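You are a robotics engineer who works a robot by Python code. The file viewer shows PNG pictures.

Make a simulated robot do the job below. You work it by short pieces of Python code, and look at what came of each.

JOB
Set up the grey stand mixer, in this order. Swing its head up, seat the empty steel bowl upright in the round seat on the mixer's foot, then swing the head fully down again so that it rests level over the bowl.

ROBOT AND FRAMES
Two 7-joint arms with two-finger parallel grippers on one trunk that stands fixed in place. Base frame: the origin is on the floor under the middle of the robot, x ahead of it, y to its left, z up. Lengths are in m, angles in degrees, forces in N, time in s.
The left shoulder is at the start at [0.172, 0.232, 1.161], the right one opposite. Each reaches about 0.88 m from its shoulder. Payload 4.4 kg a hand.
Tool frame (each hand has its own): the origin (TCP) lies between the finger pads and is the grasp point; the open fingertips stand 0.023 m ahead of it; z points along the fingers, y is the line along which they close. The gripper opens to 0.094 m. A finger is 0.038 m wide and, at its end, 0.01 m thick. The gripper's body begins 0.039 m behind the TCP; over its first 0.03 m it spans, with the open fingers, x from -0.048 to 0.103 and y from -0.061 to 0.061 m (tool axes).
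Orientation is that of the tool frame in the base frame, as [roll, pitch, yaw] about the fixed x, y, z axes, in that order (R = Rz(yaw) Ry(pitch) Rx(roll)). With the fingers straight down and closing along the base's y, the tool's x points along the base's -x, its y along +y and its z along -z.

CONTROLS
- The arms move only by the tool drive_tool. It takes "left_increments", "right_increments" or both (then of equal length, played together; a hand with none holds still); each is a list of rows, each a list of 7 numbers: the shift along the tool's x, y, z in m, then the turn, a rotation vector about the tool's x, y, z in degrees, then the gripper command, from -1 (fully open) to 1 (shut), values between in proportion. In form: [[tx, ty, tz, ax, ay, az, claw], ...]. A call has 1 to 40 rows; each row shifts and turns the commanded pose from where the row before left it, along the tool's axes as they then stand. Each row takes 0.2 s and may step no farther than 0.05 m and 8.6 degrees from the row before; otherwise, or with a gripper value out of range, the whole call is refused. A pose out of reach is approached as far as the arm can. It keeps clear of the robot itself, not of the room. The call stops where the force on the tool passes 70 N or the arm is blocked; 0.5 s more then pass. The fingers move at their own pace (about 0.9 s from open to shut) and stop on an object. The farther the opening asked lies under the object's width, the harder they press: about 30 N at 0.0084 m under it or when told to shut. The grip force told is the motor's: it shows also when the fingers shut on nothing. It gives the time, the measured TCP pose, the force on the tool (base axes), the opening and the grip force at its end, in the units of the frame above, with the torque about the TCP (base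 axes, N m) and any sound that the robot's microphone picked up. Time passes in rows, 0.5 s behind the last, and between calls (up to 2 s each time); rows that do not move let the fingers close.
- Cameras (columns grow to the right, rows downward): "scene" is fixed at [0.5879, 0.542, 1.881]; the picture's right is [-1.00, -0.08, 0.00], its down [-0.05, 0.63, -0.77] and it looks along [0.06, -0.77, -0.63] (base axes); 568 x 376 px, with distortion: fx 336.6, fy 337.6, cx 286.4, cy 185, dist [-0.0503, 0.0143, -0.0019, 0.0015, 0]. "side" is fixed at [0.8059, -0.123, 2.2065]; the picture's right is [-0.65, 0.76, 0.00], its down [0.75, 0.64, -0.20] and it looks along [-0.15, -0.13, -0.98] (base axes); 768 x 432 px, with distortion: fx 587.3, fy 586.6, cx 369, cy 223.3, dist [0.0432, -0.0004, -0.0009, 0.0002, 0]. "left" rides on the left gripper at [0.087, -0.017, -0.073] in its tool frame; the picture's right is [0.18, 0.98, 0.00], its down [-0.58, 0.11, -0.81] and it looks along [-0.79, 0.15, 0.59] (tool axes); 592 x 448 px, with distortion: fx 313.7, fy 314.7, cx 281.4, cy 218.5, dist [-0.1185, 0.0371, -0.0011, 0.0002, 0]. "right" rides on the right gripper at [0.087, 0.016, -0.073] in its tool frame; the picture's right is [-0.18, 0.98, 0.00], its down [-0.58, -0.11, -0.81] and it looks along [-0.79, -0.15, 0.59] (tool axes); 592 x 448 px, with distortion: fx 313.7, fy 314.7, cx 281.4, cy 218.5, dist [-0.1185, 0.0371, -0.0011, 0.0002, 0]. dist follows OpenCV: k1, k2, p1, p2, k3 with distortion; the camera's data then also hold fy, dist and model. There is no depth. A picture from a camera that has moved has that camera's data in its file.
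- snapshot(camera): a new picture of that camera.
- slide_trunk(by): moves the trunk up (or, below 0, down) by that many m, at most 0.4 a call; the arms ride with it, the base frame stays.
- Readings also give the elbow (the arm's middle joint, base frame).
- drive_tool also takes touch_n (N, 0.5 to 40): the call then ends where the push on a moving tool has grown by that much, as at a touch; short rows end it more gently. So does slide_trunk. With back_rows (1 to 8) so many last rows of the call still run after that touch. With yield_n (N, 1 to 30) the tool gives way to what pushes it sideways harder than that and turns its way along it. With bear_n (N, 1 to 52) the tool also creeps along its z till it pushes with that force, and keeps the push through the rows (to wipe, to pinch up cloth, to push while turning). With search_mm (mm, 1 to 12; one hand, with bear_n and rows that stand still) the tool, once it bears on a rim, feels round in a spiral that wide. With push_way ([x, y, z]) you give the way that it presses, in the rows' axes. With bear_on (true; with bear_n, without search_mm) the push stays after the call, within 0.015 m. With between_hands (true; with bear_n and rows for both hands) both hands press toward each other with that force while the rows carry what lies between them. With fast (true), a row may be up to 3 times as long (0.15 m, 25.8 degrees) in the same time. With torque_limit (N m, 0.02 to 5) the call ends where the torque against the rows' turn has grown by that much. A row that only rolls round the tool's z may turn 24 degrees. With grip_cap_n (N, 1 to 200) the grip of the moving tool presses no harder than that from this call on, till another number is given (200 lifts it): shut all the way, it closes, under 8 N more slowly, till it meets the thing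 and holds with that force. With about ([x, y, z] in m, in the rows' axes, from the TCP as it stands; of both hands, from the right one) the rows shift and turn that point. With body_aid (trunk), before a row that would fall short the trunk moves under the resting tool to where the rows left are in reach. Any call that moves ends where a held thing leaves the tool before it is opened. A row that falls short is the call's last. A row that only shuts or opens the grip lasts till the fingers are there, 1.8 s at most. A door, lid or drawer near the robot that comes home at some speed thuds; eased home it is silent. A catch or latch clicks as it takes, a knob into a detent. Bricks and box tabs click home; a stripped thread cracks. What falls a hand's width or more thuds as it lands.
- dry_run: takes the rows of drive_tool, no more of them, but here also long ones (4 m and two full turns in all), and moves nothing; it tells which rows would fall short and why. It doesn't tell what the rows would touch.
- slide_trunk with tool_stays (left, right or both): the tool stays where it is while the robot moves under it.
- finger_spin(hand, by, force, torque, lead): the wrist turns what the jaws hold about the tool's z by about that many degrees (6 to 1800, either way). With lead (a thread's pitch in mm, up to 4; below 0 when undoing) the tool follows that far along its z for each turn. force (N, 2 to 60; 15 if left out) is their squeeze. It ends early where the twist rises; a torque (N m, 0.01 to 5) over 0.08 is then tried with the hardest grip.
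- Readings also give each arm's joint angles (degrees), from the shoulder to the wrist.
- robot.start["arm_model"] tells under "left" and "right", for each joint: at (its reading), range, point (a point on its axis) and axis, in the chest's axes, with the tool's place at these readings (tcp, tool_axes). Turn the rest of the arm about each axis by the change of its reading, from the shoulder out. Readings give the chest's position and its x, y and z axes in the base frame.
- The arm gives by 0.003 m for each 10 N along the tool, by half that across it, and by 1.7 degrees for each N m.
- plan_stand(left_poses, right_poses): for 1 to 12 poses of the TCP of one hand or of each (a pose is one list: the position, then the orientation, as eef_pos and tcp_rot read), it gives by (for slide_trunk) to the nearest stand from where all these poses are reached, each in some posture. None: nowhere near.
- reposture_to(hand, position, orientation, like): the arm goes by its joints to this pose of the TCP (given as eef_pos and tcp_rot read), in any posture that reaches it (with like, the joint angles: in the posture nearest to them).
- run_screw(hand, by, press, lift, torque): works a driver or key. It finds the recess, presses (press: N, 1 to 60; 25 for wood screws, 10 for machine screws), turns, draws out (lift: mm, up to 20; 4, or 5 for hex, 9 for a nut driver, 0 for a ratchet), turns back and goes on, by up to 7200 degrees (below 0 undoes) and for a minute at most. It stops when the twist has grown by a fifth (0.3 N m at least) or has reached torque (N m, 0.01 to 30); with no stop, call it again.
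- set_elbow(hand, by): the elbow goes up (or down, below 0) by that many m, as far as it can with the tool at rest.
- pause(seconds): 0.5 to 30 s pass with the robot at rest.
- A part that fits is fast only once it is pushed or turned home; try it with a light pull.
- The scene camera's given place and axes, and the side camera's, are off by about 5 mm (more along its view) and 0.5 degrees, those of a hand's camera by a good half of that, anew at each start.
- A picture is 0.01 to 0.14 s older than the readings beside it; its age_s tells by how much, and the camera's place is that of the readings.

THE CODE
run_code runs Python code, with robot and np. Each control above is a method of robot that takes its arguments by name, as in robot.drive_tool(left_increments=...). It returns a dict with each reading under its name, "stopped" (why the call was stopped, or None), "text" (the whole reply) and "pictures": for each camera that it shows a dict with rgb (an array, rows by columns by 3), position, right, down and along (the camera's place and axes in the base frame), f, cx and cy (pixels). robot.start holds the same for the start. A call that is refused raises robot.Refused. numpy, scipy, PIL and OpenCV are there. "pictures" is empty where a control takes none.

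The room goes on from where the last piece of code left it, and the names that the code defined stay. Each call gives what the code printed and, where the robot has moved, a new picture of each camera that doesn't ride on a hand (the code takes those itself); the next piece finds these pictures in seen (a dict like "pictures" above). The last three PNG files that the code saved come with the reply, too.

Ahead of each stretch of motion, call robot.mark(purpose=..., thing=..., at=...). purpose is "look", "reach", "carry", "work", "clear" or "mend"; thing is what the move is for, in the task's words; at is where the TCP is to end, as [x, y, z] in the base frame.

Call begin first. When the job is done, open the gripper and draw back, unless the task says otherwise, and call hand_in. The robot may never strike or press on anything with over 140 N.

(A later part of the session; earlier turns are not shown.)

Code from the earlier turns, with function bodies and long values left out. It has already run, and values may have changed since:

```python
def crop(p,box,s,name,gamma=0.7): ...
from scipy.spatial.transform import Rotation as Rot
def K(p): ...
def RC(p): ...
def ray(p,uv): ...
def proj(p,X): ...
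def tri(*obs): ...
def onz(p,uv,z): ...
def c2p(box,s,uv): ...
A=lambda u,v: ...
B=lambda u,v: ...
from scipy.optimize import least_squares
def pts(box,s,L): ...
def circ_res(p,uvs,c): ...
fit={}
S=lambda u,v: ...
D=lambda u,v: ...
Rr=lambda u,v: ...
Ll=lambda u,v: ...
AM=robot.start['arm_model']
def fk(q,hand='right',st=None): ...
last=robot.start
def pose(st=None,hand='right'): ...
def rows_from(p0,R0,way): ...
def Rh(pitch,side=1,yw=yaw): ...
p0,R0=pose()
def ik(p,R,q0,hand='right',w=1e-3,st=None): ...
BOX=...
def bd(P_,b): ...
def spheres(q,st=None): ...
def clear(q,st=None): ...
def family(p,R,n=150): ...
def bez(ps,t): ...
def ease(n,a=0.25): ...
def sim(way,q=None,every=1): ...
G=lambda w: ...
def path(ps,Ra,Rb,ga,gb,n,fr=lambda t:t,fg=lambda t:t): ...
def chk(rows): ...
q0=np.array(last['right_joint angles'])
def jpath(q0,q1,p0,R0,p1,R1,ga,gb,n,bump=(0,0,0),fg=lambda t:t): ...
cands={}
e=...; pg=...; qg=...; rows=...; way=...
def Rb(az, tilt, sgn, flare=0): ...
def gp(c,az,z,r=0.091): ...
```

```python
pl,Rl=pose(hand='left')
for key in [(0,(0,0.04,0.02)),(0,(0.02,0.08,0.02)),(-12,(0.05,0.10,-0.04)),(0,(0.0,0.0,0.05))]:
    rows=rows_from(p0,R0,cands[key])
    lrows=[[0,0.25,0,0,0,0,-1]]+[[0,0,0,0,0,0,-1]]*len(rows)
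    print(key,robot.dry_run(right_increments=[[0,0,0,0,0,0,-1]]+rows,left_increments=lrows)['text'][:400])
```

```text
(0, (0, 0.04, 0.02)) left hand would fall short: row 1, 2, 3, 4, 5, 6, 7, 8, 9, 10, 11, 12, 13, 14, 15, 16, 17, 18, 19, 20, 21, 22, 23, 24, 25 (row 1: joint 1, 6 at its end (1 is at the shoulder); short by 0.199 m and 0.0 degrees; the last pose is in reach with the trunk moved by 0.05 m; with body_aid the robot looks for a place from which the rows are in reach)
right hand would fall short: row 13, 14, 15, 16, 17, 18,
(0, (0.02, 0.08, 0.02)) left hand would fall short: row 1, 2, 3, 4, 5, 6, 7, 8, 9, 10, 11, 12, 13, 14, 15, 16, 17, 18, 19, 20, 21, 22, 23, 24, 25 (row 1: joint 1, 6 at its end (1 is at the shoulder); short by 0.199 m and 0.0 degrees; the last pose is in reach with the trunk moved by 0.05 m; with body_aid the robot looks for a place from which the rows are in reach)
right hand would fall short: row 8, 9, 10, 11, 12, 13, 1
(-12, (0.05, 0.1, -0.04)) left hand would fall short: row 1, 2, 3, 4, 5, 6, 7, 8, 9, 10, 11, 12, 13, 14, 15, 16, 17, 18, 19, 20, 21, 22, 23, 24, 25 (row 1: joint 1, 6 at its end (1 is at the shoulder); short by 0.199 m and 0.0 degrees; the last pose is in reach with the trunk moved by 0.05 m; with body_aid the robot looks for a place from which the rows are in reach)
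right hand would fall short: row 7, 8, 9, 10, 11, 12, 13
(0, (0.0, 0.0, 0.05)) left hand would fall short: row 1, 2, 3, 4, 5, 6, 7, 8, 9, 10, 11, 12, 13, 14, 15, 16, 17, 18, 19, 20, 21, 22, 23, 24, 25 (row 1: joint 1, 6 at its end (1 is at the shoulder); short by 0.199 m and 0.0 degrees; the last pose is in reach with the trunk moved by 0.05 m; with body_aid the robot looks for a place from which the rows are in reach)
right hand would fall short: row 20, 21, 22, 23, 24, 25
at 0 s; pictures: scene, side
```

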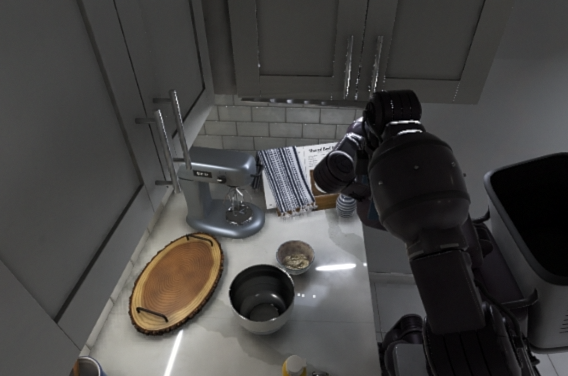

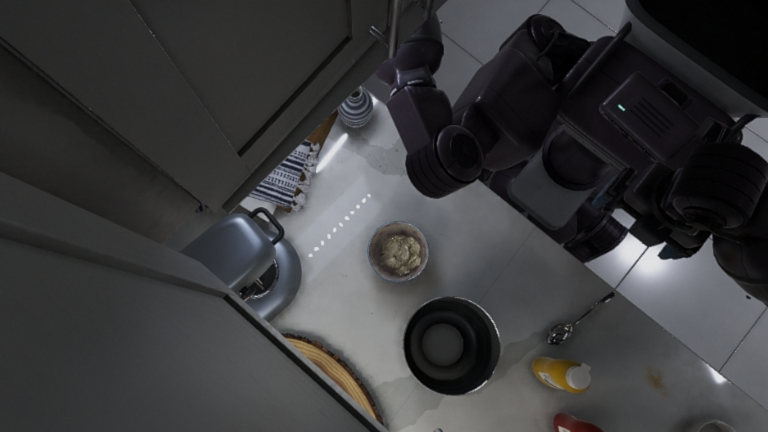

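```python
import re
def short_rows(rows):
    t=robot.dry_run(right_increments=rows)['text']
    m=re.search(r'row ([\d, ]+) \(',t)
    return ([int(x) for x in m.group(1).split(',')] if m else []),t
def simq(way,q=None):
    q=np.array(last['right_joint angles'] if q is None else q,float);Q=[]
    for p,R,g in way: q,e=ik(p,R,q);Q.append(q)
    return np.array(Q)
for tgt in [(.75,-.49,1.164),(.7,-.38,1.164),(.6,-.2,1.164),(.32,-.2,1.164),(.7,-.38,1.05),(.32,-.49,.8),(.6,-.3,1.3),(.55,-.2,1.4)]:
    way=[(p0+(np.array(tgt)-p0)*t,R0,-1) for t in np.linspace(0,1,21)[1:]]
    s,t=short_rows(rows_from(p0,R0,way));Q=simq(way)
    print(tgt,t[:260])
    if s: print('   first',np.round(Q[s[0]-1]),fk(Q[s[0]-1])[2][3],' last',np.round(Q[s[-1]-1]),fk(Q[s[-1]-1])[2][3])
    print('   min j2',Q[:,1].min(),'end',np.round(Q[-1]))
for k,way in cands.items():
    s,t=short_rows(rows_from(p0,R0,way));Q=simq(way)
    print(k,'first',np.round(Q[s[0]-1]),' last',np.round(Q[s[-1]-1]),'end',np.round(Q[-1]))
```

```text
(0.75, -0.49, 1.164) every row is in reach
   min j2 10.945505038331873 end [ 127.   21.   97.   62.  -98. -104.  -58.]
(0.7, -0.38, 1.164) right hand would fall short: row 8, 9, 10, 11, 12, 13, 14, 15, 16, 17, 18, 19, 20 (row 8: the arm would meet the robot's body; short by 0.016 m and 0.0 degrees; another posture of the arm reaches the last pose; with body_aid the robot looks for a place from wh
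   first [ 133.    5.   88.  123. -114. -100. -103.] [ 0.5198 -0.1122  1.2523]  last [ 129.    2.   93.   86.  -99. -107.  -63.] [ 0.5231 -0.1     1.2216]
   min j2 0.06705109993176515 end [ 129.    2.   93.   86.  -99. -107.  -63.]
(0.6, -0.2, 1.164) right hand would fall short: row 6, 7, 8, 9, 10, 11, 12, 13, 14, 15, 16, 17, 18, 19, 20 (row 6: the arm would meet the robot's body; short by 0.01 m and 0.0 degrees; another posture of the arm reaches the last pose; with body_aid the robot looks for a place fr
   first [ 135.    0.   83.  136. -121.  -99. -112.] [ 0.5053 -0.0806  1.2573]  last [ 134.  -23.   89.  108. -103. -115.  -61.] [0.4356 0.0374 1.1942]
   min j2 -23.0 end [ 134.  -23.   89.  108. -103. -115.  -61.]
(0.32, -0.2, 1.164) right hand would fall short: row 7, 8, 9, 10, 11, 12, 13, 14, 15, 16, 17, 18, 19, 20 (row 7: joint 4, 6 at its end (1 is at the shoulder); short by 0.014 m and 0.0 degrees; the last pose is in reach with the trunk moved by -0.05 m; with body_aid the robot look
   first [ 115.   14.   60.  144. -130. -115. -144.] [ 0.5533 -0.1942  1.1652]  last [ 133.  -23.   57.  144. -147. -115. -111.] [0.4292 0.0423 1.1999]
   min j2 -23.0 end [ 133.  -23.   57.  144. -147. -115. -111.]
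(0.7, -0.38, 1.05) right hand would fall short: row 8, 9, 10, 11, 12, 13, 14, 15, 16, 17, 18, 19, 20 (row 8: the arm would meet the robot's body; short by 0.009 m and 0.0 degrees; another posture of the arm reaches the last pose; with body_aid the robot looks for a place from wh
   first [ 130.    3.   93.  126. -109.  -97. -104.] [ 0.5244 -0.1086  1.2299]  last [123.  -3. 100.  93. -93. -97. -65.] [ 0.5237 -0.0841  1.1675]
   min j2 -3.5709908129787675 end [123.  -3. 100.  93. -93. -97. -65.]
(0.32, -0.49, 0.8) every row is in reach
   min j2 21.47473725416356 end [ 107.   23.  140.  134.  -62.  -71. -141.]
(0.6, -0.3, 1.3) right hand would fall short: row 7, 8, 9, 10, 11, 12, 13, 14, 15, 16, 17, 18, 19, 20 (row 7: the arm would meet the robot's body; short by 0.019 m and 0.0 degrees; another posture of the arm reaches the last pose; with body_aid the robot looks for a place from
   first [ 137.    5.   80.  127. -124. -102. -110.] [ 0.5053 -0.1022  1.2831]  last [ 146.   -7.   89.   97. -117. -115.  -67.] [ 0.455  -0.0277  1.3026]
   min j2 -6.941699272496819 end [ 146.   -7.   89.   97. -117. -115.  -67.]
(0.55, -0.2, 1.4) right hand would fall short: row 6, 7, 8, 9, 10, 11, 12, 13, 14, 15, 16, 17, 18, 19, 20 (row 6: the arm would meet the robot's body; short by 0.022 m and 0.0 degrees; another posture of the arm reaches the last pose; with body_aid the robot looks for a place f
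   first [ 140.    3.   75.  130. -130. -103. -113.] [ 0.4942 -0.09    1.2972]  last [ 170.  -12.  106.   91. -130. -115.  -51.] [0.3403 0.0169 1.3863]
   min j2 -13.665360515733427 end [ 170.  -12.  106.   91. -130. -115.  -51.]
(0, (0, 0.04, 0.02)) first [140.   5. 102. 133. -66. -92. -75.]  last [143.   2. 111. 131. -48. -88. -58.] end [152.   3. 135. 125. -11. -77. -31.]
(0, (0.02, 0.08, 0.02)) first [ 136.    7.   89.  136.  -95.  -96. -101.]  last [147.  -2. 129. 125. -10. -79. -24.] end [147.  -1. 130. 125.  -9. -79. -23.]
(0, (0.04, 0.1, 0.0)) first [ 136.   10.   87.  137. -106.  -94. -112.]  last [135.  -8. 103. 134. -59. -90. -64.] end [145.  -2. 128. 125.  -9. -79. -22.]
(0, (0.05, 0.1, -0.04)) first [ 133.    5.   93.  138.  -95.  -93. -106.]  last [134.  -9. 109. 134. -53. -87. -66.] end [148.  -0. 131. 125. -10. -78. -25.]
(0, (0.03, 0.05, 0.05)) first [ 137.   10.   88.  131.  -97.  -97. -100.]  last [148.  -1. 130. 125.  -9. -79. -24.] end [148.  -1. 130. 125.  -9. -79. -24.]
(0, (0.0, 0.0, 0.05)) first [150.   5. 124. 126. -29. -80. -42.]  last [152.   5. 131. 125. -19. -78. -36.] end [153.   5. 137. 125. -11. -77. -33.]
(-12, (0, 0.04, 0.02)) first [136.   7.  93. 133. -83. -94. -85.]  last [141.  -1. 107. 129. -53. -86. -46.] end [149.  -3. 124. 124. -26. -73. -15.]
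(-12, (0.02, 0.08, 0.02)) first [135.   4.  88. 136. -93. -96. -93.]  last [144.  -6. 118. 124. -26. -75. -11.] end [144.  -5. 119. 124. -26. -75. -10.]
(-12, (0.04, 0.1, 0.0)) first [ 135.   10.   86.  137. -108.  -94. -112.]  last [134. -10.  99. 132. -62. -89. -54.] end [144.  -6. 118. 124. -25. -76.  -9.]
(-12, (0.05, 0.1, -0.04)) first [ 133.    5.   91.  138.  -98.  -93. -105.]  last [147.  -4. 122. 124. -26. -74. -12.] end [147.  -4. 122. 124. -26. -74. -12.]
(-12, (0.03, 0.05, 0.05)) first [ 136.   10.   86.  131. -100.  -96.  -99.]  last [139.  -2. 100. 125. -59. -88. -44.] end [145.  -5. 120. 124. -26. -75. -10.]
(-12, (0.0, 0.0, 0.05)) first [143.   5. 105. 124. -57. -86. -46.]  last [148.  -1. 120. 124. -33. -75. -21.] end [150.  -2. 125. 124. -27. -72. -16.]
at 0 s; pictures: scene, side
```

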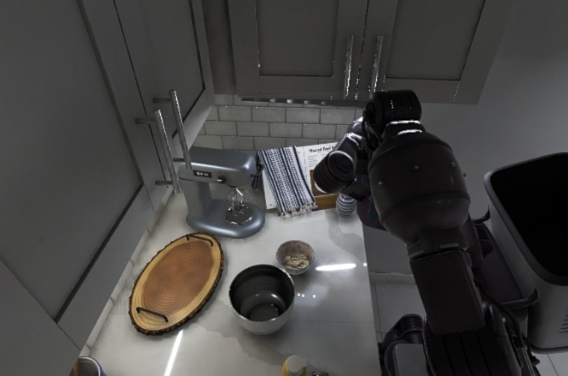

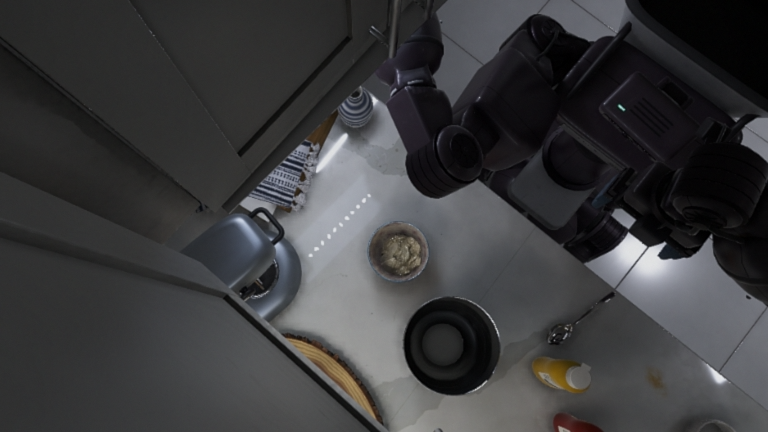

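```python
o1,d1=ray(*B(545,258));_,d2=ray(*B(395,178));n=np.cross(d1,d2)
for uv in [(703,533),(672,300),(650,190)]:
    o,d=ray(*A(*uv));print(o+d*((o1-o)@n)/(d@n))
print('rcab end',[ (lambda o,d:o+d*(-0.385-o[1])/d[1])(*ray(*S(*uv))) for uv in [(1195,260),(930,235),(866,247),(950,90)]])
BOX['lefthand']=([0.34,-0.02,1.44],[0.52,0.11,1.72])
BOX['vase']=([0.39,-0.52,0.9],[0.47,-0.44,1.045])
pg=np.array([.70,-.3875,1.174])
for pitch in (0,8):
  for q_ in ([135,97,-113,125,-150,50,5],[150,97,-130,125,-150,50,5],[115,97,-90,125,-150,50,5]):
    q,e=ik(pg,Rh(pitch),q_);print(pitch,np.round(q),e,fk(q)[2][3],clear(q))
```

```text
[ 0.7721 -0.6167  0.7803]
[ 0.8412 -0.9396  0.7663]
[ 0.8421 -0.8664  0.9357]
rcab end [array([ 0.1078, -0.385 ,  1.4561]), array([ 0.4143, -0.385 ,  1.4735]), array([ 0.4856, -0.385 ,  1.4559]), array([ 0.4182, -0.385 ,  1.6328])]
0 [  45.   57.   10.  124. -164.   62.  -50.] 7.479340112428601e-06 [ 0.3314 -0.529   0.9451] ('vase', -0.06)
0 [  45.   57.   10.  124. -164.   62.  -50.] 8.042475177911496e-06 [ 0.3314 -0.529   0.9451] ('vase', -0.06)
0 [  45.   57.   10.  124. -164.   62.  -50.] 9.202239152650272e-06 [ 0.3314 -0.529   0.9452] ('vase', -0.06)
8 [  63.    6.   40.  125. -164.   66. -113.] 0.0017172959562642943 [ 0.428  -0.2359  0.8521] ('counter', -0.08)
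8 [  63.    6.   40.  125. -164.   66. -113.] 0.0017172959562641909 [ 0.428  -0.2359  0.8521] ('counter', -0.08)
8 [  63.    6.   40.  125. -164.   66. -113.] 0.0017172959562642674 [ 0.428  -0.2359  0.8521] ('counter', -0.08)
at 0 s; pictures: none, as the robot has not moved
```

```python
print(tri(A(703,533),B(545,258),Rr(690,492)))
bl=onz(*A(703,533),.93);br=onz(*Rr(485,187),.93);print(bl,br)
e=(bl-br)/np.linalg.norm(bl-br)
o,d=ray(*Rr(352,357));X=o+d*((br-o)@e)/(d@e);u=(X-br)/np.linalg.norm(X-br);print(X,u)
n=np.cross(e,u)
for uv in [(645,378),(838,357)]:
    o,d=ray(*S(*uv));print(o+d*((br-o)@n)/(d@n))
o,d=ray(*S(645,378));print(o+d*((bl-o)@e)/(d@e))
def ik_el(p,R,q0,ez):
    def f(q):
        x,Rx,ps,ax=fk(q);return np.r_[p-x,0.3*Rot.from_matrix(R@Rx.T).as_rotvec(),0.02*(ps[3][2]-ez)]
    s=least_squares(f,np.array(q0,float),x_scale=50,xtol=1e-12,gtol=1e-14);return s.x
for p_,pitch in [(pg,0),(pg,-15),(pg,-25),((.75,-.393,1.174),0),((.75,-.393,1.174),-15),((.78,-.396,1.28),-8),((.87,-.406,1.37),0),((.87,-.406,1.37),10)]:
  for ez in (1.2,1.28):
    q=ik_el(np.array(p_),Rh(pitch),[110,97,-85,115,-160,50,5],ez);print(p_,pitch,np.round(q),fk(q)[2][3],clear(q))
```

```text
(array([ 0.7495, -0.4566,  0.9319]), [array([-0.7,  0. ]), array([ 2.4, -0.1]), array([-2.1,  0.8])])
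[ 0.747  -0.4591  0.93  ] [ 0.4102 -0.5541  0.93  ]
[ 0.4284 -0.6185  1.0283] [ 0.1528 -0.5414  0.8268]
[ 0.7921 -0.585   1.1261]
[ 0.4788 -0.6732  1.1258]
[ 0.8092 -0.6794  1.0629]
[ 0.7    -0.3875  1.174 ] 0 [  65.  101.  -39.  125. -174.   52.    7.] [ 0.2756 -0.5952  1.2   ] ('book', -0.014)
[ 0.7    -0.3875  1.174 ] 0 [ 156.  101. -140.  125. -184.   52.   24.] [ 0.2772 -0.5725  1.28  ] ('book', 0.014)
[ 0.7    -0.3875  1.174 ] -15 [  65.  100.  -32.  123. -147.   53.  -13.] [ 0.2789 -0.5943  1.2   ] ('book', 0.003)
[ 0.7    -0.3875  1.174 ] -15 [ 158.  102. -135.  123. -156.   46.    2.] [ 0.2704 -0.5744  1.28  ] ('book', 0.034)
[ 0.7    -0.3875  1.174 ] -25 [  70.   99.  -32.  120. -131.   58.  -25.] [ 0.2883 -0.5915  1.2   ] ('book', 0.007)
[ 0.7    -0.3875  1.174 ] -25 [ 154.  102. -126.  121. -136.   48.  -13.] [ 0.2738 -0.5736  1.28  ] ('book', 0.048)
(0.75, -0.393, 1.174) 0 [  84.   97.  -59.  116. -176.   48.    7.] [ 0.3118 -0.5835  1.2   ] ('book', -0.03)
(0.75, -0.393, 1.174) 0 [ 141.   96. -126.  116. -184.   48.   26.] [ 0.314  -0.5597  1.28  ] ('book', 0.016)
(0.75, -0.393, 1.174) -15 [  83.   96.  -51.  114. -147.   50.  -15.] [ 0.3151 -0.5822  1.2   ] ('book', -0.014)
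(0.75, -0.393, 1.174) -15 [ 141.   97. -119.  114. -154.   43.    2.] [ 0.308  -0.5621  1.28  ] ('book', 0.035)
(0.78, -0.396, 1.28) -8 [  90.   90.  -43.  104. -142.   51.  -28.] [ 0.3475 -0.5676  1.2   ] ('book', 0.007)
(0.78, -0.396, 1.28) -8 [ 134.   95.  -99.  105. -145.   43.  -12.] [ 0.3226 -0.5561  1.28  ] ('book', 0.07)
(0.87, -0.406, 1.37) 0 [ 102.   75.  -43.   79. -144.   45.  -44.] [ 0.4313 -0.5096  1.2   ] ('book', -0.04)
(0.87, -0.406, 1.37) 0 [ 127.   82.  -84.   80. -142.   35.  -24.] [ 0.3968 -0.5115  1.28  ] ('rcab', -0.01)
(0.87, -0.406, 1.37) 10 [ 101.   77.  -48.   81. -160.   37.  -27.] [ 0.4218 -0.518   1.2   ] ('book', -0.039)
(0.87, -0.406, 1.37) 10 [ 128.   83.  -90.   82. -166.   32.   -0.] [ 0.3934 -0.5141  1.28  ] ('rcab', 0.001)
at 0 s; pictures: none, as the robot has not moved
```

```python
BOX.pop('book');BOX.pop('book2')
BOOK=np.array([br+e*a+u*b for a in np.linspace(0,.35,12) for b in np.linspace(0,.24,9)])
def clear(q,st=None):
    s=spheres(q,st); d={k:(bd(s[:,:3],b)-s[:,3]).min() for k,b in BOX.items()}
    d['book']=(np.linalg.norm(s[:,None,:3]-BOOK[None],axis=2).min(1)-s[:,3]-.01).min()
    k=min(d,key=d.get);return k,round(float(d[k]),4)
BOX['mixer']=([0.775,-0.48,0.9],[1.09,-0.33,1.23])
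PITCH=0
pg=np.array([.69,-.3865,1.174]);Rg=Rh(PITCH,-1)
qg=ik_el(pg,Rg,[90,97,-65,125,10,-50,5],1.23);print(qg,clear(qg))
from scipy.optimize import minimize
def evalpath(qs,verbose=False,N=9):
    L=0;pen=0;mn=1;rot=0
    for a,b in zip(qs[:-1],qs[1:]):
        Q=[a+(b-a)*t for t in np.linspace(0,1,N)];F=[fk(q) for q in Q];X=np.array([f[0] for f in F])
        L+=np.linalg.norm(np.diff(X,axis=0),axis=1).sum()
        rot+=sum(np.arccos(np.clip((np.trace(f[1].T@g[1])-1)/2,-1,1)) for f,g in zip(F[:-1],F[1:]))
        lin=X[0]+np.outer(np.linspace(0,1,N),X[-1]-X[0]);dev=np.linalg.norm(X-lin,axis=1).max();sink=min(X[0,2],X[-1,2])-X[:,2].min()
        cs=[clear(q) for q in Q];c=np.array([x[1] for x in cs])
        pen+=np.maximum(0,.06-c).sum()+max(0,dev-.12)+max(0,sink-.02);mn=min(mn,c.min())
        if verbose:
            print('dev',dev,'sink',sink)
            for q,f,x in zip(Q,F,cs):print(np.round(q),f[0],f[2][3],f[2][5],x)
    return L+.1*rot+20*pen+.0005*sum(np.linalg.norm(b-a) for a,b in zip(qs[:-1],qs[1:]))
import time;t0=time.time()
bnds=[(60,150),(24,100),(-80,80),(70,138),(-150,150),(-100,100),(-160,160)]
s=minimize(lambda q:evalpath([q0,q,qg]),[95,45,-15,115,-40,-60,-70],method='Nelder-Mead',bounds=bnds,options={'maxfev':500,'initial_simplex':np.array([95,45,-15,115,-40,-60,-70.])+np.vstack([np.zeros(7),np.diag([8,8,15,10,30,20,30])])})
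print(time.time()-t0,s.x,evalpath([q0,s.x,qg],True))
```

```text
[ 89.2918 104.8446 -66.3305 127.5256   2.702  -52.1908  13.0709] ('mixer', 0.06)
dev 0.23020962128781994 sink 0.0
[ 138.   21.   82.  134. -123.  -89. -129.] [ 0.3191 -0.4933  1.1635] [ 0.5155 -0.2073  1.3163] [ 0.319  -0.4933  1.3255] ('rcab', 0.0495)
[ 133.   28.   64.  134. -124.  -90. -120.] [ 0.2544 -0.5028  1.2253] [ 0.5213 -0.2514  1.3049] [ 0.2612 -0.4674  1.3832] ('rcab', -0.0082)
[ 129.   35.   46.  135. -125.  -92. -112.] [ 0.2019 -0.4798  1.2873] [ 0.5226 -0.2926  1.2912] [ 0.2281 -0.411   1.4316] ('rcab', -0.0566)
[ 124.   41.   28.  135. -125.  -93. -103.] [ 0.1725 -0.4304  1.3423] [ 0.5199 -0.3312  1.2755] [ 0.2273 -0.336   1.4621] ('rcab', -0.0333)
[ 119.   48.    9.  136. -126.  -94.  -95.] [ 0.1719 -0.365   1.3823] [ 0.5134 -0.3678  1.2579] [ 0.259  -0.2575  1.4666] ('rcab', 0.0294)
[ 115.   55.   -9.  136. -127.  -96.  -86.] [ 0.1997 -0.2966  1.4   ] [ 0.5029 -0.4034  1.2391] [ 0.3157 -0.1907  1.4396] ('rh', 0.0629)
[ 110.   61.  -27.  137. -128.  -97.  -77.] [ 0.2489 -0.2377  1.3907] [ 0.4874 -0.4384  1.2197] [ 0.3839 -0.1487  1.3804] ('lefthand', 0.0818)
[ 106.   68.  -45.  137. -129.  -99.  -69.] [ 0.3081 -0.1986  1.3539] [ 0.466  -0.4729  1.2011] [ 0.4463 -0.139   1.2938] ('vase', 0.0761)
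[ 101.   75.  -64.  138. -130. -100.  -60.] [ 0.3634 -0.185   1.2936] [ 0.4377 -0.5065  1.185 ] [ 0.486  -0.1628  1.19  ] ('vase', 0.06)
dev 0.1211736892951021 sink 0.0
[ 101.   75.  -64.  138. -130. -100.  -60.] [ 0.3634 -0.185   1.2936] [ 0.4377 -0.5065  1.185 ] [ 0.486  -0.1628  1.19  ] ('vase', 0.06)
[ 100.   78.  -64.  137. -113.  -94.  -51.] [ 0.4112 -0.1818  1.3228] [ 0.4187 -0.523   1.1876] [ 0.4984 -0.1851  1.1863] ('vase', 0.0626)
[ 98.  82. -64. 135. -97. -88. -42.] [ 0.4693 -0.1878  1.3385] [ 0.3988 -0.5379  1.191 ] [ 0.5089 -0.2088  1.1829] ('vase', 0.0671)
[ 97.  86. -65. 134. -80. -82. -33.] [ 0.5308 -0.2047  1.3386] [ 0.3781 -0.5511  1.1954] [ 0.5176 -0.2337  1.1797] ('book', 0.0717)
[ 95.  90. -65. 133. -64. -76. -23.] [ 0.5886 -0.2323  1.3232] [ 0.3567 -0.5627  1.2006] [ 0.5242 -0.2596  1.1771] ('book', 0.0766)
[ 94.  93. -65. 131. -47. -70. -14.] [ 0.6364 -0.2682  1.2947] [ 0.3348 -0.5725  1.2067] [ 0.5287 -0.2864  1.1751] ('book', 0.0864)
[ 92.  97. -66. 130. -30. -64.  -5.] [ 0.6699 -0.3087  1.257 ] [ 0.3126 -0.5805  1.2136] [ 0.531  -0.3138  1.1738] ('mixer', 0.0856)
[ 91. 101. -66. 129. -14. -58.   4.] [ 0.6875 -0.3495  1.2151] [ 0.29   -0.5866  1.2214] [ 0.5311 -0.3415  1.1734] ('mixer', 0.0625)
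[ 89. 105. -66. 128.   3. -52.  13.] [ 0.69   -0.3865  1.174 ] [ 0.2675 -0.5908  1.23  ] [ 0.5289 -0.3695  1.1741] ('mixer', 0.06)
5.222740650177002 [ 101.0193   74.5201  -63.5217  137.9127 -130.0175 -100.      -60.0643] 10.561648591726021
at 0 s; pictures: none, as the robot has not moved
```

```python
def fkv(Q,st=None):
    st=st or last;m=AM['right'];C=np.array(st['chest axes']).T;c=np.array(st['chest position']);n_=len(Q)
    R=np.tile(C,(n_,1,1));t=np.tile(c,(n_,1));ps=[]
    for i in range(7):
        p=np.array(m['point'][i]);a=np.array(m['axis'][i]);a=a/np.linalg.norm(a);ps.append(R@p+t)
        th=np.radians(Q[:,i]-m['at'][i]);Kx=np.array([[0,-a[2],a[1]],[a[2],0,-a[0]],[-a[1],a[0],0]])
        Ri=np.eye(3)+np.sin(th)[:,None,None]*Kx+(1-np.cos(th))[:,None,None]*(Kx@Kx)
        t=np.einsum('nij,nj->ni',R,p-Ri@p)+t;R=R@Ri
    return R@np.array(m['tcp'])+t,R@np.array(m['tool_axes']).T,np.stack(ps,1)
HS=[((0,0,-.1),.055),((0,.04,-.06),.035),((0,-.04,-.06),.035),((.08,.01,-.075),.035),((0,0,0),.025),((0,.05,0.005),.02),((0,-.05,0.005),.02)]
def clearv(Q):
    x,R,ps=fkv(Q);C=[];r_=[]
    for t in np.linspace(0,1,5): C+=[ps[:,1]*(1-t)+ps[:,3]*t,ps[:,3]*(1-t)+ps[:,5]*t];r_+=[.065,.06]
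    C.append(ps[:,3]);r_.append(.08)
    for o,rr in HS: C.append(x+R@np.array(o));r_.append(rr)
    C=np.stack(C,1);r_=np.array(r_)
    d=[(bd(C,b)-r_).min(1) for b in BOX.values()]
    Cb=(C-br)@np.c_[e,u,np.cross(e,u)];d.append((bd(Cb,([0,0,-.015],[.35,.24,.015]))-r_).min(1))
    d.append((bd(C[:,-8:],([-.2,-.31,.6],[.30,.31,1.35]))-r_[-8:])[:,1:].min(1))
    return np.min(d,0),x,R
def cost(V,qa,qb,N=11,marg=.048):
    n_=len(V);W=np.concatenate([np.tile(qa,(n_,1,1)),V.reshape(n_,-1,7),np.tile(qb,(n_,1,1))],1);ts=np.linspace(0,1,N)
    Q=W[:,:-1,None]+(W[:,1:]-W[:,:-1])[:,:,None]*ts[:,None];sh=Q.shape[:3]
    c,x,R=clearv(Q.reshape(-1,7));c=c.reshape(sh);x=x.reshape(*sh,3);R=R.reshape(*sh,3,3)
    L=np.linalg.norm(np.diff(x,axis=2),axis=3).sum((1,2))
    rot=np.arccos(np.clip(((R[:,:,1:]*R[:,:,:-1]).sum((3,4))-1)/2,-1,1)).sum((1,2))
    dev=np.linalg.norm(x-(x[:,:,:1]+(x[:,:,-1:]-x[:,:,:1])*ts[:,None]),axis=3).max(2)
    sink=np.minimum(x[:,:,0,2],x[:,:,-1,2])-x[...,2].min(2)
    pen=np.maximum(0,marg-c).sum((1,2))+np.maximum(0,dev-.13).sum(1)+np.maximum(0,sink-.025).sum(1)
    return L+.1*rot+20*pen+.0005*np.linalg.norm(np.diff(W,axis=1),axis=2).sum(1)
def cem(mu,sd,qa,qb,lo,hi,it=70,n_=300,**kw):
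    rng=np.random.default_rng(1);mu=np.array(mu,float);Cv=np.diag(np.array(sd,float)**2);best=(9e9,None)
    for i in range(it):
        V=np.clip(rng.multivariate_normal(mu,Cv,n_),lo,hi);c=cost(V,qa,qb,**kw);o=np.argsort(c)[:n_//6]
        if c[o[0]]<best[0]:best=(c[o[0]],V[o[0]])
        dv=V[o]-mu;Cv=.6*Cv+.4*dv.T@dv/len(o);mu=V[o].mean(0)
    return best
lo=np.array([50,20,-120,40,-150,-95,-160]);hi=np.array([150,105,120,136,150,95,160])
sd=[10,10,20,15,35,25,35]
t0=time.time()
b1=cem([85,28,5,80,-30,-70,-60],sd,q0,qg,lo,hi);print(b1,time.time()-t0);evalpath([q0,b1[1],qg],True)
b2=cem([98,22,42,100,-50,-75,-100,95,55,-35,105,10,-75,-50],sd*2,q0,qg,np.tile(lo,2),np.tile(hi,2),it=100);print(b2,time.time()-t0);evalpath([q0,*b2[1].reshape(2,7),qg],True)
```

```text
(np.float64(13.58667727551288), array([106.4393,  46.0335, -33.4032, 136.    , -70.0003, -95.    ,
        31.3018])) 4.7506067752838135
dev 0.20532931998732437 sink 0.0
[ 138.   21.   82.  134. -123.  -89. -129.] [ 0.3191 -0.4933  1.1635] [ 0.5155 -0.2073  1.3163] [ 0.319  -0.4933  1.3255] ('rcab', 0.0495)
[ 134.   24.   68.  134. -116.  -89. -109.] [ 0.2904 -0.5157  1.2194] [ 0.5226 -0.2289  1.303 ] [ 0.2827 -0.4694  1.3745] ('rcab', 0.0005)
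[ 130.   28.   53.  134. -110.  -90.  -89.] [ 0.2641 -0.5188  1.2841] [ 0.5283 -0.2489  1.2885] [ 0.2596 -0.4268  1.4173] ('rcab', -0.0423)
[ 126.   31.   39.  135. -103.  -91.  -69.] [ 0.2464 -0.4996  1.3524] [ 0.5329 -0.2676  1.2725] [ 0.2522 -0.3698  1.4492] ('rcab', -0.0468)
[122.  34.  24. 135. -96. -92. -49.] [ 0.2434 -0.4577  1.4171] [ 0.5365 -0.2854  1.2548] [ 0.2614 -0.3043  1.4657] ('rcab', -0.035)
[118.  37.  10. 135. -90. -93. -29.] [ 0.2593 -0.3962  1.4694] [ 0.5388 -0.3029  1.2355] [ 0.2854 -0.2365  1.4632] ('rcab', -0.025)
[114.  40.  -4. 135. -83. -93.  -9.] [ 0.2956 -0.3211  1.5002] [ 0.5396 -0.3207  1.2144] [ 0.3206 -0.1729  1.4396] ('rcab', 0.0369)
[110.  43. -19. 136. -77. -94.  11.] [ 0.35   -0.241   1.5013] [ 0.5383 -0.3391  1.1919] [ 0.3616 -0.1197  1.3945] ('lefthand', 0.0496)
[106.  46. -33. 136. -70. -95.  31.] [ 0.4163 -0.1663  1.4674] [ 0.5345 -0.3587  1.1683] [ 0.4019 -0.0816  1.33  ] ('lefthand', 0.0502)
dev 0.130000222602315 sink 0.0
[106.  46. -33. 136. -70. -95.  31.] [ 0.4163 -0.1663  1.4674] [ 0.5345 -0.3587  1.1683] [ 0.4019 -0.0816  1.33  ] ('lefthand', 0.0502)
[104.  53. -38. 135. -61. -90.  29.] [ 0.4605 -0.1515  1.4624] [ 0.5159 -0.4028  1.1689] [ 0.433  -0.0977  1.3121] ('lefthand', 0.0515)
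[102.  61. -42. 134. -52. -84.  27.] [ 0.5111 -0.1458  1.4447] [ 0.4919 -0.444   1.1711] [ 0.4623 -0.1202  1.2924] ('vase', 0.048)
[100.  68. -46. 133. -43. -79.  24.] [ 0.5638 -0.1528  1.4149] [ 0.4629 -0.4814  1.1753] [ 0.4886 -0.1489  1.2714] ('vase', 0.0503)
[ 98.  75. -50. 132. -34. -74.  22.] [ 0.6133 -0.1746  1.3747] [ 0.4296 -0.5144  1.1817] [ 0.5104 -0.1839  1.25  ] ('vase', 0.0567)
[ 96.  83. -54. 131. -25. -68.  20.] [ 0.6544 -0.2112  1.3269] [ 0.3926 -0.5424  1.1904] [ 0.5263 -0.2244  1.2287] ('vase', 0.0671)
[ 94.  90. -58. 130. -15. -63.  18.] [ 0.6827 -0.2611  1.2751] [ 0.3527 -0.5647  1.2014] [ 0.5353 -0.2696  1.2083] ('book', 0.078)
[ 91.  97. -62. 129.  -6. -58.  15.] [ 0.695  -0.3209  1.2229] [ 0.3107 -0.581   1.2146] [ 0.5364 -0.3185  1.1899] ('mixer', 0.0555)
[ 89. 105. -66. 128.   3. -52.  13.] [ 0.69   -0.3865  1.174 ] [ 0.2675 -0.5908  1.23  ] [ 0.5289 -0.3695  1.1741] ('mixer', 0.06)
(np.float64(7.747347656163371), array([  96.2732,   31.2065,   66.1742,  135.9997, -149.998 ,  -35.9235,
         -7.9886,  106.8169,   56.7498,  -51.7375,  132.6882,  -74.4694,
        -83.6389,    1.196 ])) 15.340916633605957
dev 0.06464148303752129 sink 0.0008435126256478576
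[ 138.   21.   82.  134. -123.  -89. -129.] [ 0.3191 -0.4933  1.1635] [ 0.5155 -0.2073  1.3163] [ 0.319  -0.4933  1.3255] ('rcab', 0.0495)
[ 133.   23.   80.  134. -126.  -82. -114.] [ 0.2853 -0.507   1.1627] [ 0.529  -0.2221  1.2871] [ 0.317  -0.4948  1.321 ] ('rcab', 0.054)
[ 127.   24.   78.  134. -130.  -76.  -99.] [ 0.2522 -0.517   1.1699] [ 0.5395 -0.2374  1.2572] [ 0.3154 -0.4955  1.3174] ('rcab', 0.0576)
[ 122.   25.   76.  135. -133.  -69.  -84.] [ 0.2218 -0.5233  1.1845] [ 0.5468 -0.2531  1.2267] [ 0.3143 -0.4953  1.3146] ('rcab', 0.0604)
[ 117.   26.   74.  135. -136.  -62.  -68.] [ 0.1959 -0.526   1.2058] [ 0.5511 -0.2693  1.196 ] [ 0.3139 -0.4944  1.3122] ('rcab', 0.0628)
[ 112.   28.   72.  135. -140.  -56.  -53.] [ 0.1761 -0.5253  1.2322] [ 0.5522 -0.2857  1.1653] [ 0.3143 -0.4927  1.3103] ('rcab', 0.0647)
[ 107.   29.   70.  135. -143.  -49.  -38.] [ 0.1635 -0.5216  1.2622] [ 0.5501 -0.3023  1.135 ] [ 0.3156 -0.4904  1.3085] ('rcab', 0.0665)
[ 101.   30.   68.  136. -147.  -43.  -23.] [ 0.1589 -0.5156  1.2941] [ 0.5451 -0.319   1.1054] [ 0.3179 -0.4874  1.3066] ('small', 0.0634)
[  96.   31.   66.  136. -150.  -36.   -8.] [ 0.1625 -0.5079  1.326 ] [ 0.537  -0.3357  1.0767] [ 0.3212 -0.4839  1.3045] ('small', 0.048)
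dev 0.12867534307476164 sink 0.0
[  96.   31.   66.  136. -150.  -36.   -8.] [ 0.1625 -0.5079  1.326 ] [ 0.537  -0.3357  1.0767] [ 0.3212 -0.4839  1.3045] ('small', 0.048)
[  98.   34.   51.  136. -141.  -42.   -7.] [ 0.1704 -0.4672  1.3723] [ 0.5369 -0.3463  1.097 ] [ 0.3285 -0.434   1.3604] ('rcab', 0.0146)
[  99.   38.   37.  135. -131.  -48.   -6.] [ 0.1838 -0.4235  1.413 ] [ 0.5356 -0.3556  1.1156] [ 0.3374 -0.3736  1.3999] ('rcab', -0.0249)
[ 100.   41.   22.  135. -122.  -54.   -5.] [ 0.2048 -0.3751  1.4488] [ 0.5334 -0.3643  1.1321] [ 0.3495 -0.3079  1.421 ] ('rcab', -0.0333)
[ 102.   44.    7.  134. -112.  -60.   -3.] [ 0.2351 -0.3206  1.4778] [ 0.5303 -0.3727  1.1463] [ 0.3659 -0.2424  1.4229] ('rcab', 0.0142)
[ 103.   47.   -8.  134. -103.  -66.   -2.] [ 0.2765 -0.2605  1.4952] [ 0.5263 -0.3815  1.1583] [ 0.3868 -0.1824  1.406 ] ('rh', 0.0453)
[104.  50. -22. 134. -93. -72.  -1.] [ 0.3292 -0.1984  1.4955] [ 0.5215 -0.3911  1.1682] [ 0.4115 -0.1329  1.3723] ('vase', 0.0622)
[105.  54. -37. 133. -84. -78.   0.] [ 0.3922 -0.1414  1.4737] [ 0.5157 -0.4019  1.1762] [ 0.4383 -0.0979  1.3247] ('lefthand', 0.0561)
[107.  57. -52. 133. -74. -84.   1.] [ 0.4614 -0.0986  1.4276] [ 0.5087 -0.4142  1.1827] [ 0.465  -0.0803  1.2667] ('lefthand', 0.0546)
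dev 0.09309927691826897 sink 0.0
[107.  57. -52. 133. -74. -84.   1.] [ 0.4614 -0.0986  1.4276] [ 0.5087 -0.4142  1.1827] [ 0.465  -0.0803  1.2667] ('lefthand', 0.0546)
[105.  63. -54. 132. -65. -80.   3.] [ 0.5124 -0.107   1.4136] [ 0.4876 -0.4486  1.182 ] [ 0.4877 -0.109   1.2535] ('vase', 0.0581)
[102.  69. -55. 131. -55. -76.   4.] [ 0.5622 -0.1244  1.3914] [ 0.463  -0.4802  1.183 ] [ 0.5069 -0.1407  1.24  ] ('vase', 0.058)
[100.  75. -57. 131. -46. -72.   6.] [ 0.6077 -0.1514  1.362 ] [ 0.4353 -0.5086  1.1858] [ 0.5221 -0.175   1.2265] ('vase', 0.0608)
[ 98.  81. -59. 130. -36. -68.   7.] [ 0.6458 -0.1873  1.3272] [ 0.4049 -0.5334  1.1906] [ 0.533  -0.2116  1.2135] ('vase', 0.0662)
[ 96.  87. -61. 129. -26. -64.   9.] [ 0.6743 -0.2309  1.2887] [ 0.3725 -0.5543  1.1974] [ 0.5393 -0.25    1.2013] ('book', 0.073)
[ 94.  93. -63. 129. -17. -60.  10.] [ 0.6915 -0.2802  1.2489] [ 0.3383 -0.5709  1.2063] [ 0.5407 -0.2894  1.1904] ('mixer', 0.074)
[ 91.  99. -65. 128.  -7. -56.  12.] [ 0.6967 -0.3329  1.21  ] [ 0.3032 -0.5832  1.2172] [ 0.5373 -0.3295  1.1812] ('mixer', 0.0533)
[ 89. 105. -66. 128.   3. -52.  13.] [ 0.69   -0.3865  1.174 ] [ 0.2675 -0.5908  1.23  ] [ 0.5289 -0.3695  1.1741] ('mixer', 0.06)
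at 0 s; pictures: none, as the robot has not moved
```

```python
def P6(p,R): return [float(x) for x in [*p,*Rot.from_matrix(R).as_euler('xyz',degrees=True)]]
sh=np.array([.178,-.233,1.153])
def ps_(poses):
    r_=robot.plan_stand(right_poses=poses);return r_
t0=time.time()
print(ps_([P6((.75,-.393,1.174),Rh(0,-1))]),time.time()-t0)
for el in (70,45):
    dvec=np.array([np.cos(np.radians(el))*np.cos(-.5),np.cos(np.radians(el))*np.sin(-.5),np.sin(np.radians(el))])
    for L in (.86,.90,.94,.98,1.02,1.06,1.1):
        print(el,L,ps_([P6(sh+L*dvec,Rh(el,-1,-.5))])['text'])
```

```text
{'stopped': None, 'text': 'by: 0.0', 'by': 0.0, 'pictures': {}} 0.10278677940368652
70 0.86 by: 0.2
70 0.9 by: 0.2
70 0.94 by: 0.2
70 0.98 by: 0.2
70 1.02 by: None
70 1.06 by: None
70 1.1 by: None
45 0.86 by: 0.2
45 0.9 by: None
45 0.94 by: None
45 0.98 by: None
45 1.02 by: None
45 1.06 by: None
45 1.1 by: None
at 0 s; pictures: scene, side
```

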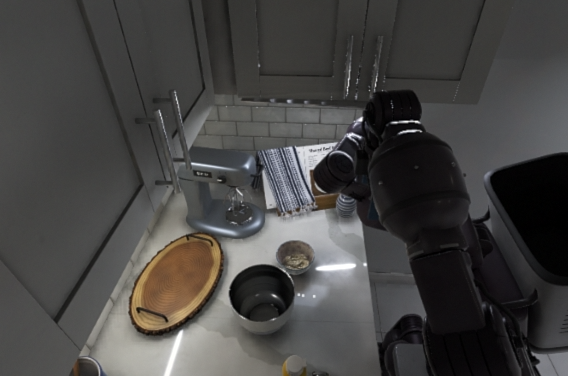

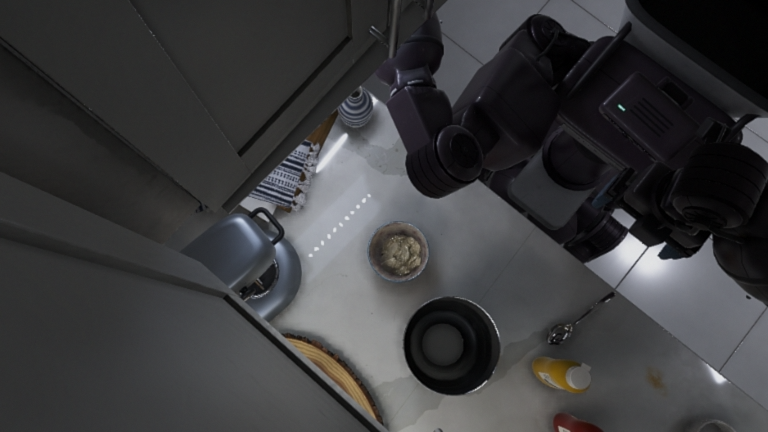

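```python
el=70;dvec=np.array([np.cos(np.radians(el))*np.cos(-.5),np.cos(np.radians(el))*np.sin(-.5),np.sin(np.radians(el))]);force=P6(sh+.92*dvec,Rh(el,-1,-.5))
def bis(f,a,b,n=7):
    for i in range(n):
        m=(a+b)/2
        if f(m):a=m
        else:b=m
    return a
for z in (1.15,1.37):
    print(z,'raised',bis(lambda x:ps_([force,P6((x,-.4,z),Rh(0,-1))])['text']!='by: None',.5,1.1),'now',bis(lambda x:ps_([P6((x,-.4,z),Rh(0,-1))])['text']=='by: 0.0',.5,1.2))
print('down','raised',bis(lambda x:ps_([force,P6((x,-.34,1.07),Rb(130,0,-1))])['text']!='by: None',.5,1.1),'now',bis(lambda x:ps_([P6((x,-.34,1.07),Rb(130,0,-1))])['text']=='by: 0.0',.5,1.2))
```

```text
1.15 raised 0.9171875 now 0.8992187500000001
1.37 raised 0.9218750000000001 now 0.8609374999999999
down raised 0.7765625 now 0.74609375
at 0 s; pictures: scene, side
```

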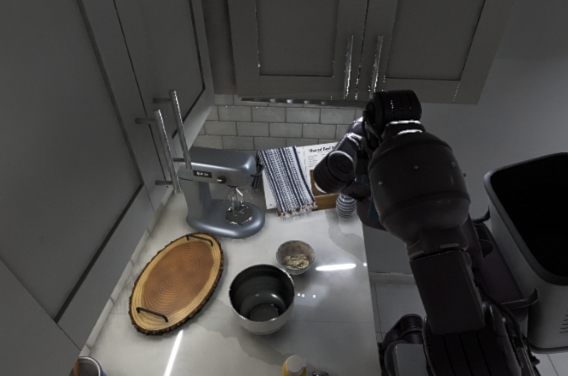

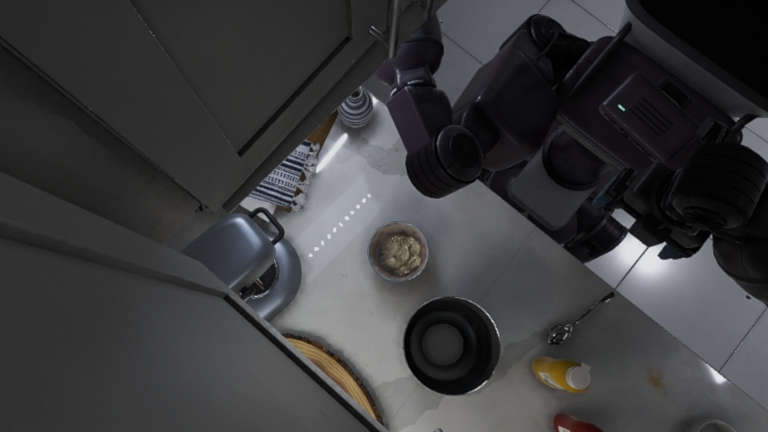

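```python
for x in (.88,.91,.94,.97,1.0,1.03,1.06,1.1,1.14): print(x,ps_([P6((x,-.4,1.15),Rh(0,-1))])['text'],'|',ps_([P6((x,-.4,1.37),Rh(0,-1))])['text'],'|',ps_([force,P6((x,-.4,1.37),Rh(0,-1))])['text'])
for L in (.7,.74,.78,.82,.86): print(L,ps_([P6(sh+L*dvec,Rh(el,-1,-.5))])['text'])
```

```text
0.88 by: 0.0 | by: -0.1 | by: 0.2
0.91 by: -0.1 | by: -0.1 | by: 0.1
0.94 by: -0.1 | by: -0.1 | by: None
0.97 by: -0.1 | by: -0.1 | by: None
1.0 by: -0.1 | by: None | by: None
1.03 by: -0.1 | by: None | by: None
1.06 by: -0.1 | by: None | by: None
1.1 by: None | by: None | by: None
1.14 by: None | by: None | by: None
0.7 by: 0.0
0.74 by: 0.0
0.78 by: 0.1
0.82 by: 0.2
0.86 by: 0.2
at 0 s; pictures: scene, side
```

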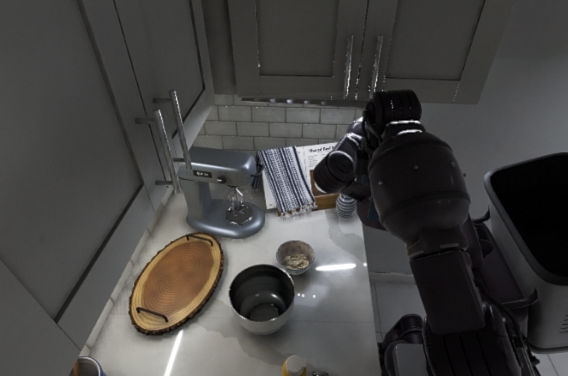

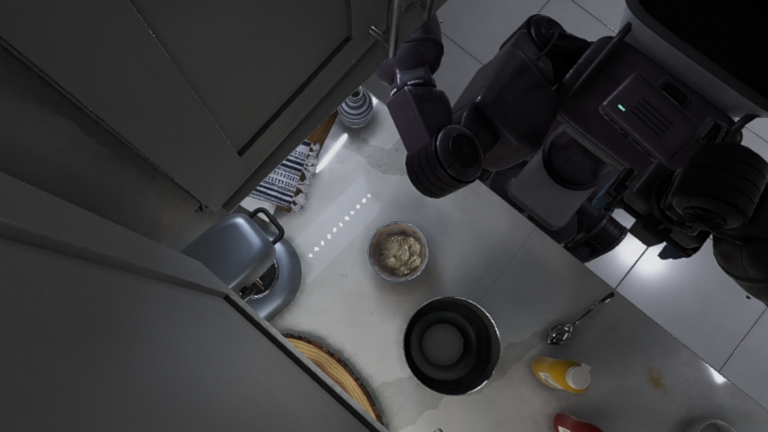

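```python
def stT(by):
    th=np.radians(max(0,23.2-by*160));return {'chest position':[.335*np.sin(th),0,1.133+by],'chest axes':[[np.cos(th),0,-np.sin(th)],[0,1,0],[np.sin(th),0,np.cos(th)]]}
for ez in (1.317,1.2,1.1):
    q=ik_el(p0,R0,q0,ez);print('start',np.round(q),fk(q)[2][3],clear(q))
    for by in np.linspace(0,.16,9)[1:]:
        q,e_=ik(p0,R0,q,st=stT(by))
        if round(by*100)%4==0:print('  ',round(by,2),np.round(q),round(e_,4),fk(q,st=stT(by))[2][3],clear(q,stT(by)))
for by in (.1,.16):
  last=stT(by)
  print('by',by);family(pg,Rg,60)
last=robot.start
```

```text
start [ 138.   21.   82.  134. -123.  -89. -129.] [ 0.5152 -0.2071  1.317 ] ('rcab', 0.049)
   0.04 [ 129.   16.   92.  134. -115.  -86. -124.] 0.0 [ 0.4877 -0.1901  1.3354] ('rcab', 0.0458)
   0.08 [ 121.   12.  102.  133. -108.  -83. -118.] 0.0 [ 0.4561 -0.1757  1.355 ] ('rcab', 0.0388)
   0.12 [ 113.    8.  111.  130. -102.  -80. -113.] 0.0 [ 0.4215 -0.1655  1.3764] ('rcab', 0.0313)
   0.16 [ 107.    6.  117.  127.  -96.  -78. -109.] 0.0 [ 0.4014 -0.1636  1.3967] ('rcab', 0.0236)
start [ 118.   26.   72.  133. -118. -109. -141.] [ 0.5507 -0.2676  1.2   ] ('rcab', 0.049)
   0.04 [ 108.   18.   80.  134. -110. -108. -133.] 0.0 [ 0.519  -0.2357  1.2072] ('rcab', 0.049)
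   0.08 [ 100.   10.   87.  133. -102. -107. -125.] 0.0 [ 0.4799 -0.2046  1.2199] ('rcab', 0.049)
   0.12 [  92.    3.   93.  130.  -94. -104. -116.] 0.0 [ 0.4362 -0.1781  1.2399] ('rcab', 0.049)
   0.16 [  86.   -1.   98.  127.  -88. -101. -110.] 0.0 [ 0.4064 -0.1637  1.2613] ('rcab', 0.049)
start [  99.   34.   65.  133. -117. -128. -152.] [ 0.5374 -0.346   1.1   ] ('vase', 0.0481)
   0.04 [ 102.   19.   76.  134. -109. -115. -136.] 0.0 [ 0.5187 -0.2557  1.1707] ('rcab', 0.049)
   0.08 [  93.   11.   82.  133. -100. -114. -126.] 0.0 [ 0.4781 -0.2209  1.1812] ('rcab', 0.049)
   0.12 [  86.    3.   87.  130.  -92. -111. -116.] 0.0 [ 0.4326 -0.1901  1.2011] ('rcab', 0.049)
   0.16 [  80.   -2.   92.  127.  -85. -108. -110.] 0.0 [ 0.4008 -0.172   1.2233] ('rcab', 0.049)
by 0.1
[ 123.   72. -146.  108.  -18.  -59.   59.] [ 0.3135 -0.4857  1.4201] ('rcab', -0.0651)
[ 82.  84. -89. 110. -15. -52.  28.] [ 0.269  -0.5627  1.299 ] ('rcab', 0.056)
[ 32.  47.  -5. 108.   2. -45. -46.] [ 0.2479 -0.4947  1.0134] ('vase', -0.0158)
[ 33.  26.  12. 108.   9. -47. -77.] [ 0.2684 -0.3889  0.9455] ('vase', 0.0013)
[  40.    6.   30.  108.   13.  -52. -107.] [ 0.3016 -0.2647  0.9336] ('counter', -0.0124)
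[-56. 147.  35. 102. -14. -55.  60.] [ 0.2931 -0.4702  1.4079] ('rcab', -0.0529)
[  61.  -15.   61.  109.   15.  -60. -143.] [ 0.354  -0.1184  1.0104] ('counter', 0.021)
[  87.  -20.   95.  110.   13.  -66. -171.] [ 0.3918 -0.0535  1.1317] ('mixer', 0.06)
[104. -15. 117. 109.  10. -69. 172.] [ 0.4093 -0.0475  1.2234] ('mixer', 0.06)
[123.   2. 146. 108.   2. -72. 143.] [ 0.4192 -0.1016  1.3655] ('lefthand', 0.0305)
[  91.   84. -100.  110.  164.   53. -147.] [ 0.2752 -0.5547  1.3217] ('rcab', 0.0333)
by 0.16
[ 107.   59. -146.   97.  -18.  -61.   69.] [ 0.3278 -0.443   1.4472] ('rcab', -0.08)
[  97.   67. -128.   97.  -21.  -57.   56.] [ 0.3027 -0.4922  1.407 ] ('rcab', -0.052)
[ 67.  73. -83.  98. -22. -49.  30.] [ 0.2597 -0.5457  1.3043] ('rcab', 0.0507)
[ 27.  34.  -3.  96.  -1. -35. -56.] [ 0.2189 -0.4344  1.0322] ('vase', 0.0117)
[ 27.  23.   7.  96.   5. -35. -75.] [ 0.2259 -0.3803  1.0051] ('vase', 0.0219)
[  31.    6.   24.   96.   15.  -39. -107.] [ 0.2487 -0.2769  0.9914] ('mixer', 0.06)
[  71.  -20.   89.   98.   20.  -56. -172.] [ 0.3403 -0.0794  1.1474] ('mixer', 0.06)
[ 86. -17. 112.  97.  18. -61. 171.] [ 0.3651 -0.068   1.2261] ('mixer', 0.06)
[106.  -3. 144.  97.  10. -67. 144.] [ 0.3925 -0.1098  1.3594] ('lefthand', 0.0406)
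[  48.   68.  -55.   97.  160.   44. -168.] [ 0.2383 -0.5513  1.2285] ('mixer', 0.06)
[  33.    3.   29.   97. -164.   40.   67.] [ 0.2554 -0.2535  0.9945] ('counter', 0.0584)
[  43.  -10.   48.   97. -160.   46.   42.] [ 0.2862 -0.1678  1.0296] ('mixer', 0.06)
[  60.  -19.   75.   98. -159.   53.   19.] [ 0.3226 -0.1     1.1017] ('mixer', 0.06)
[  93.  -14.  122.   97. -164.   63.  -17.] [ 0.3756 -0.0723  1.2667] ('mixer', 0.06)
at 0 s; pictures: none, as the robot has not moved
```

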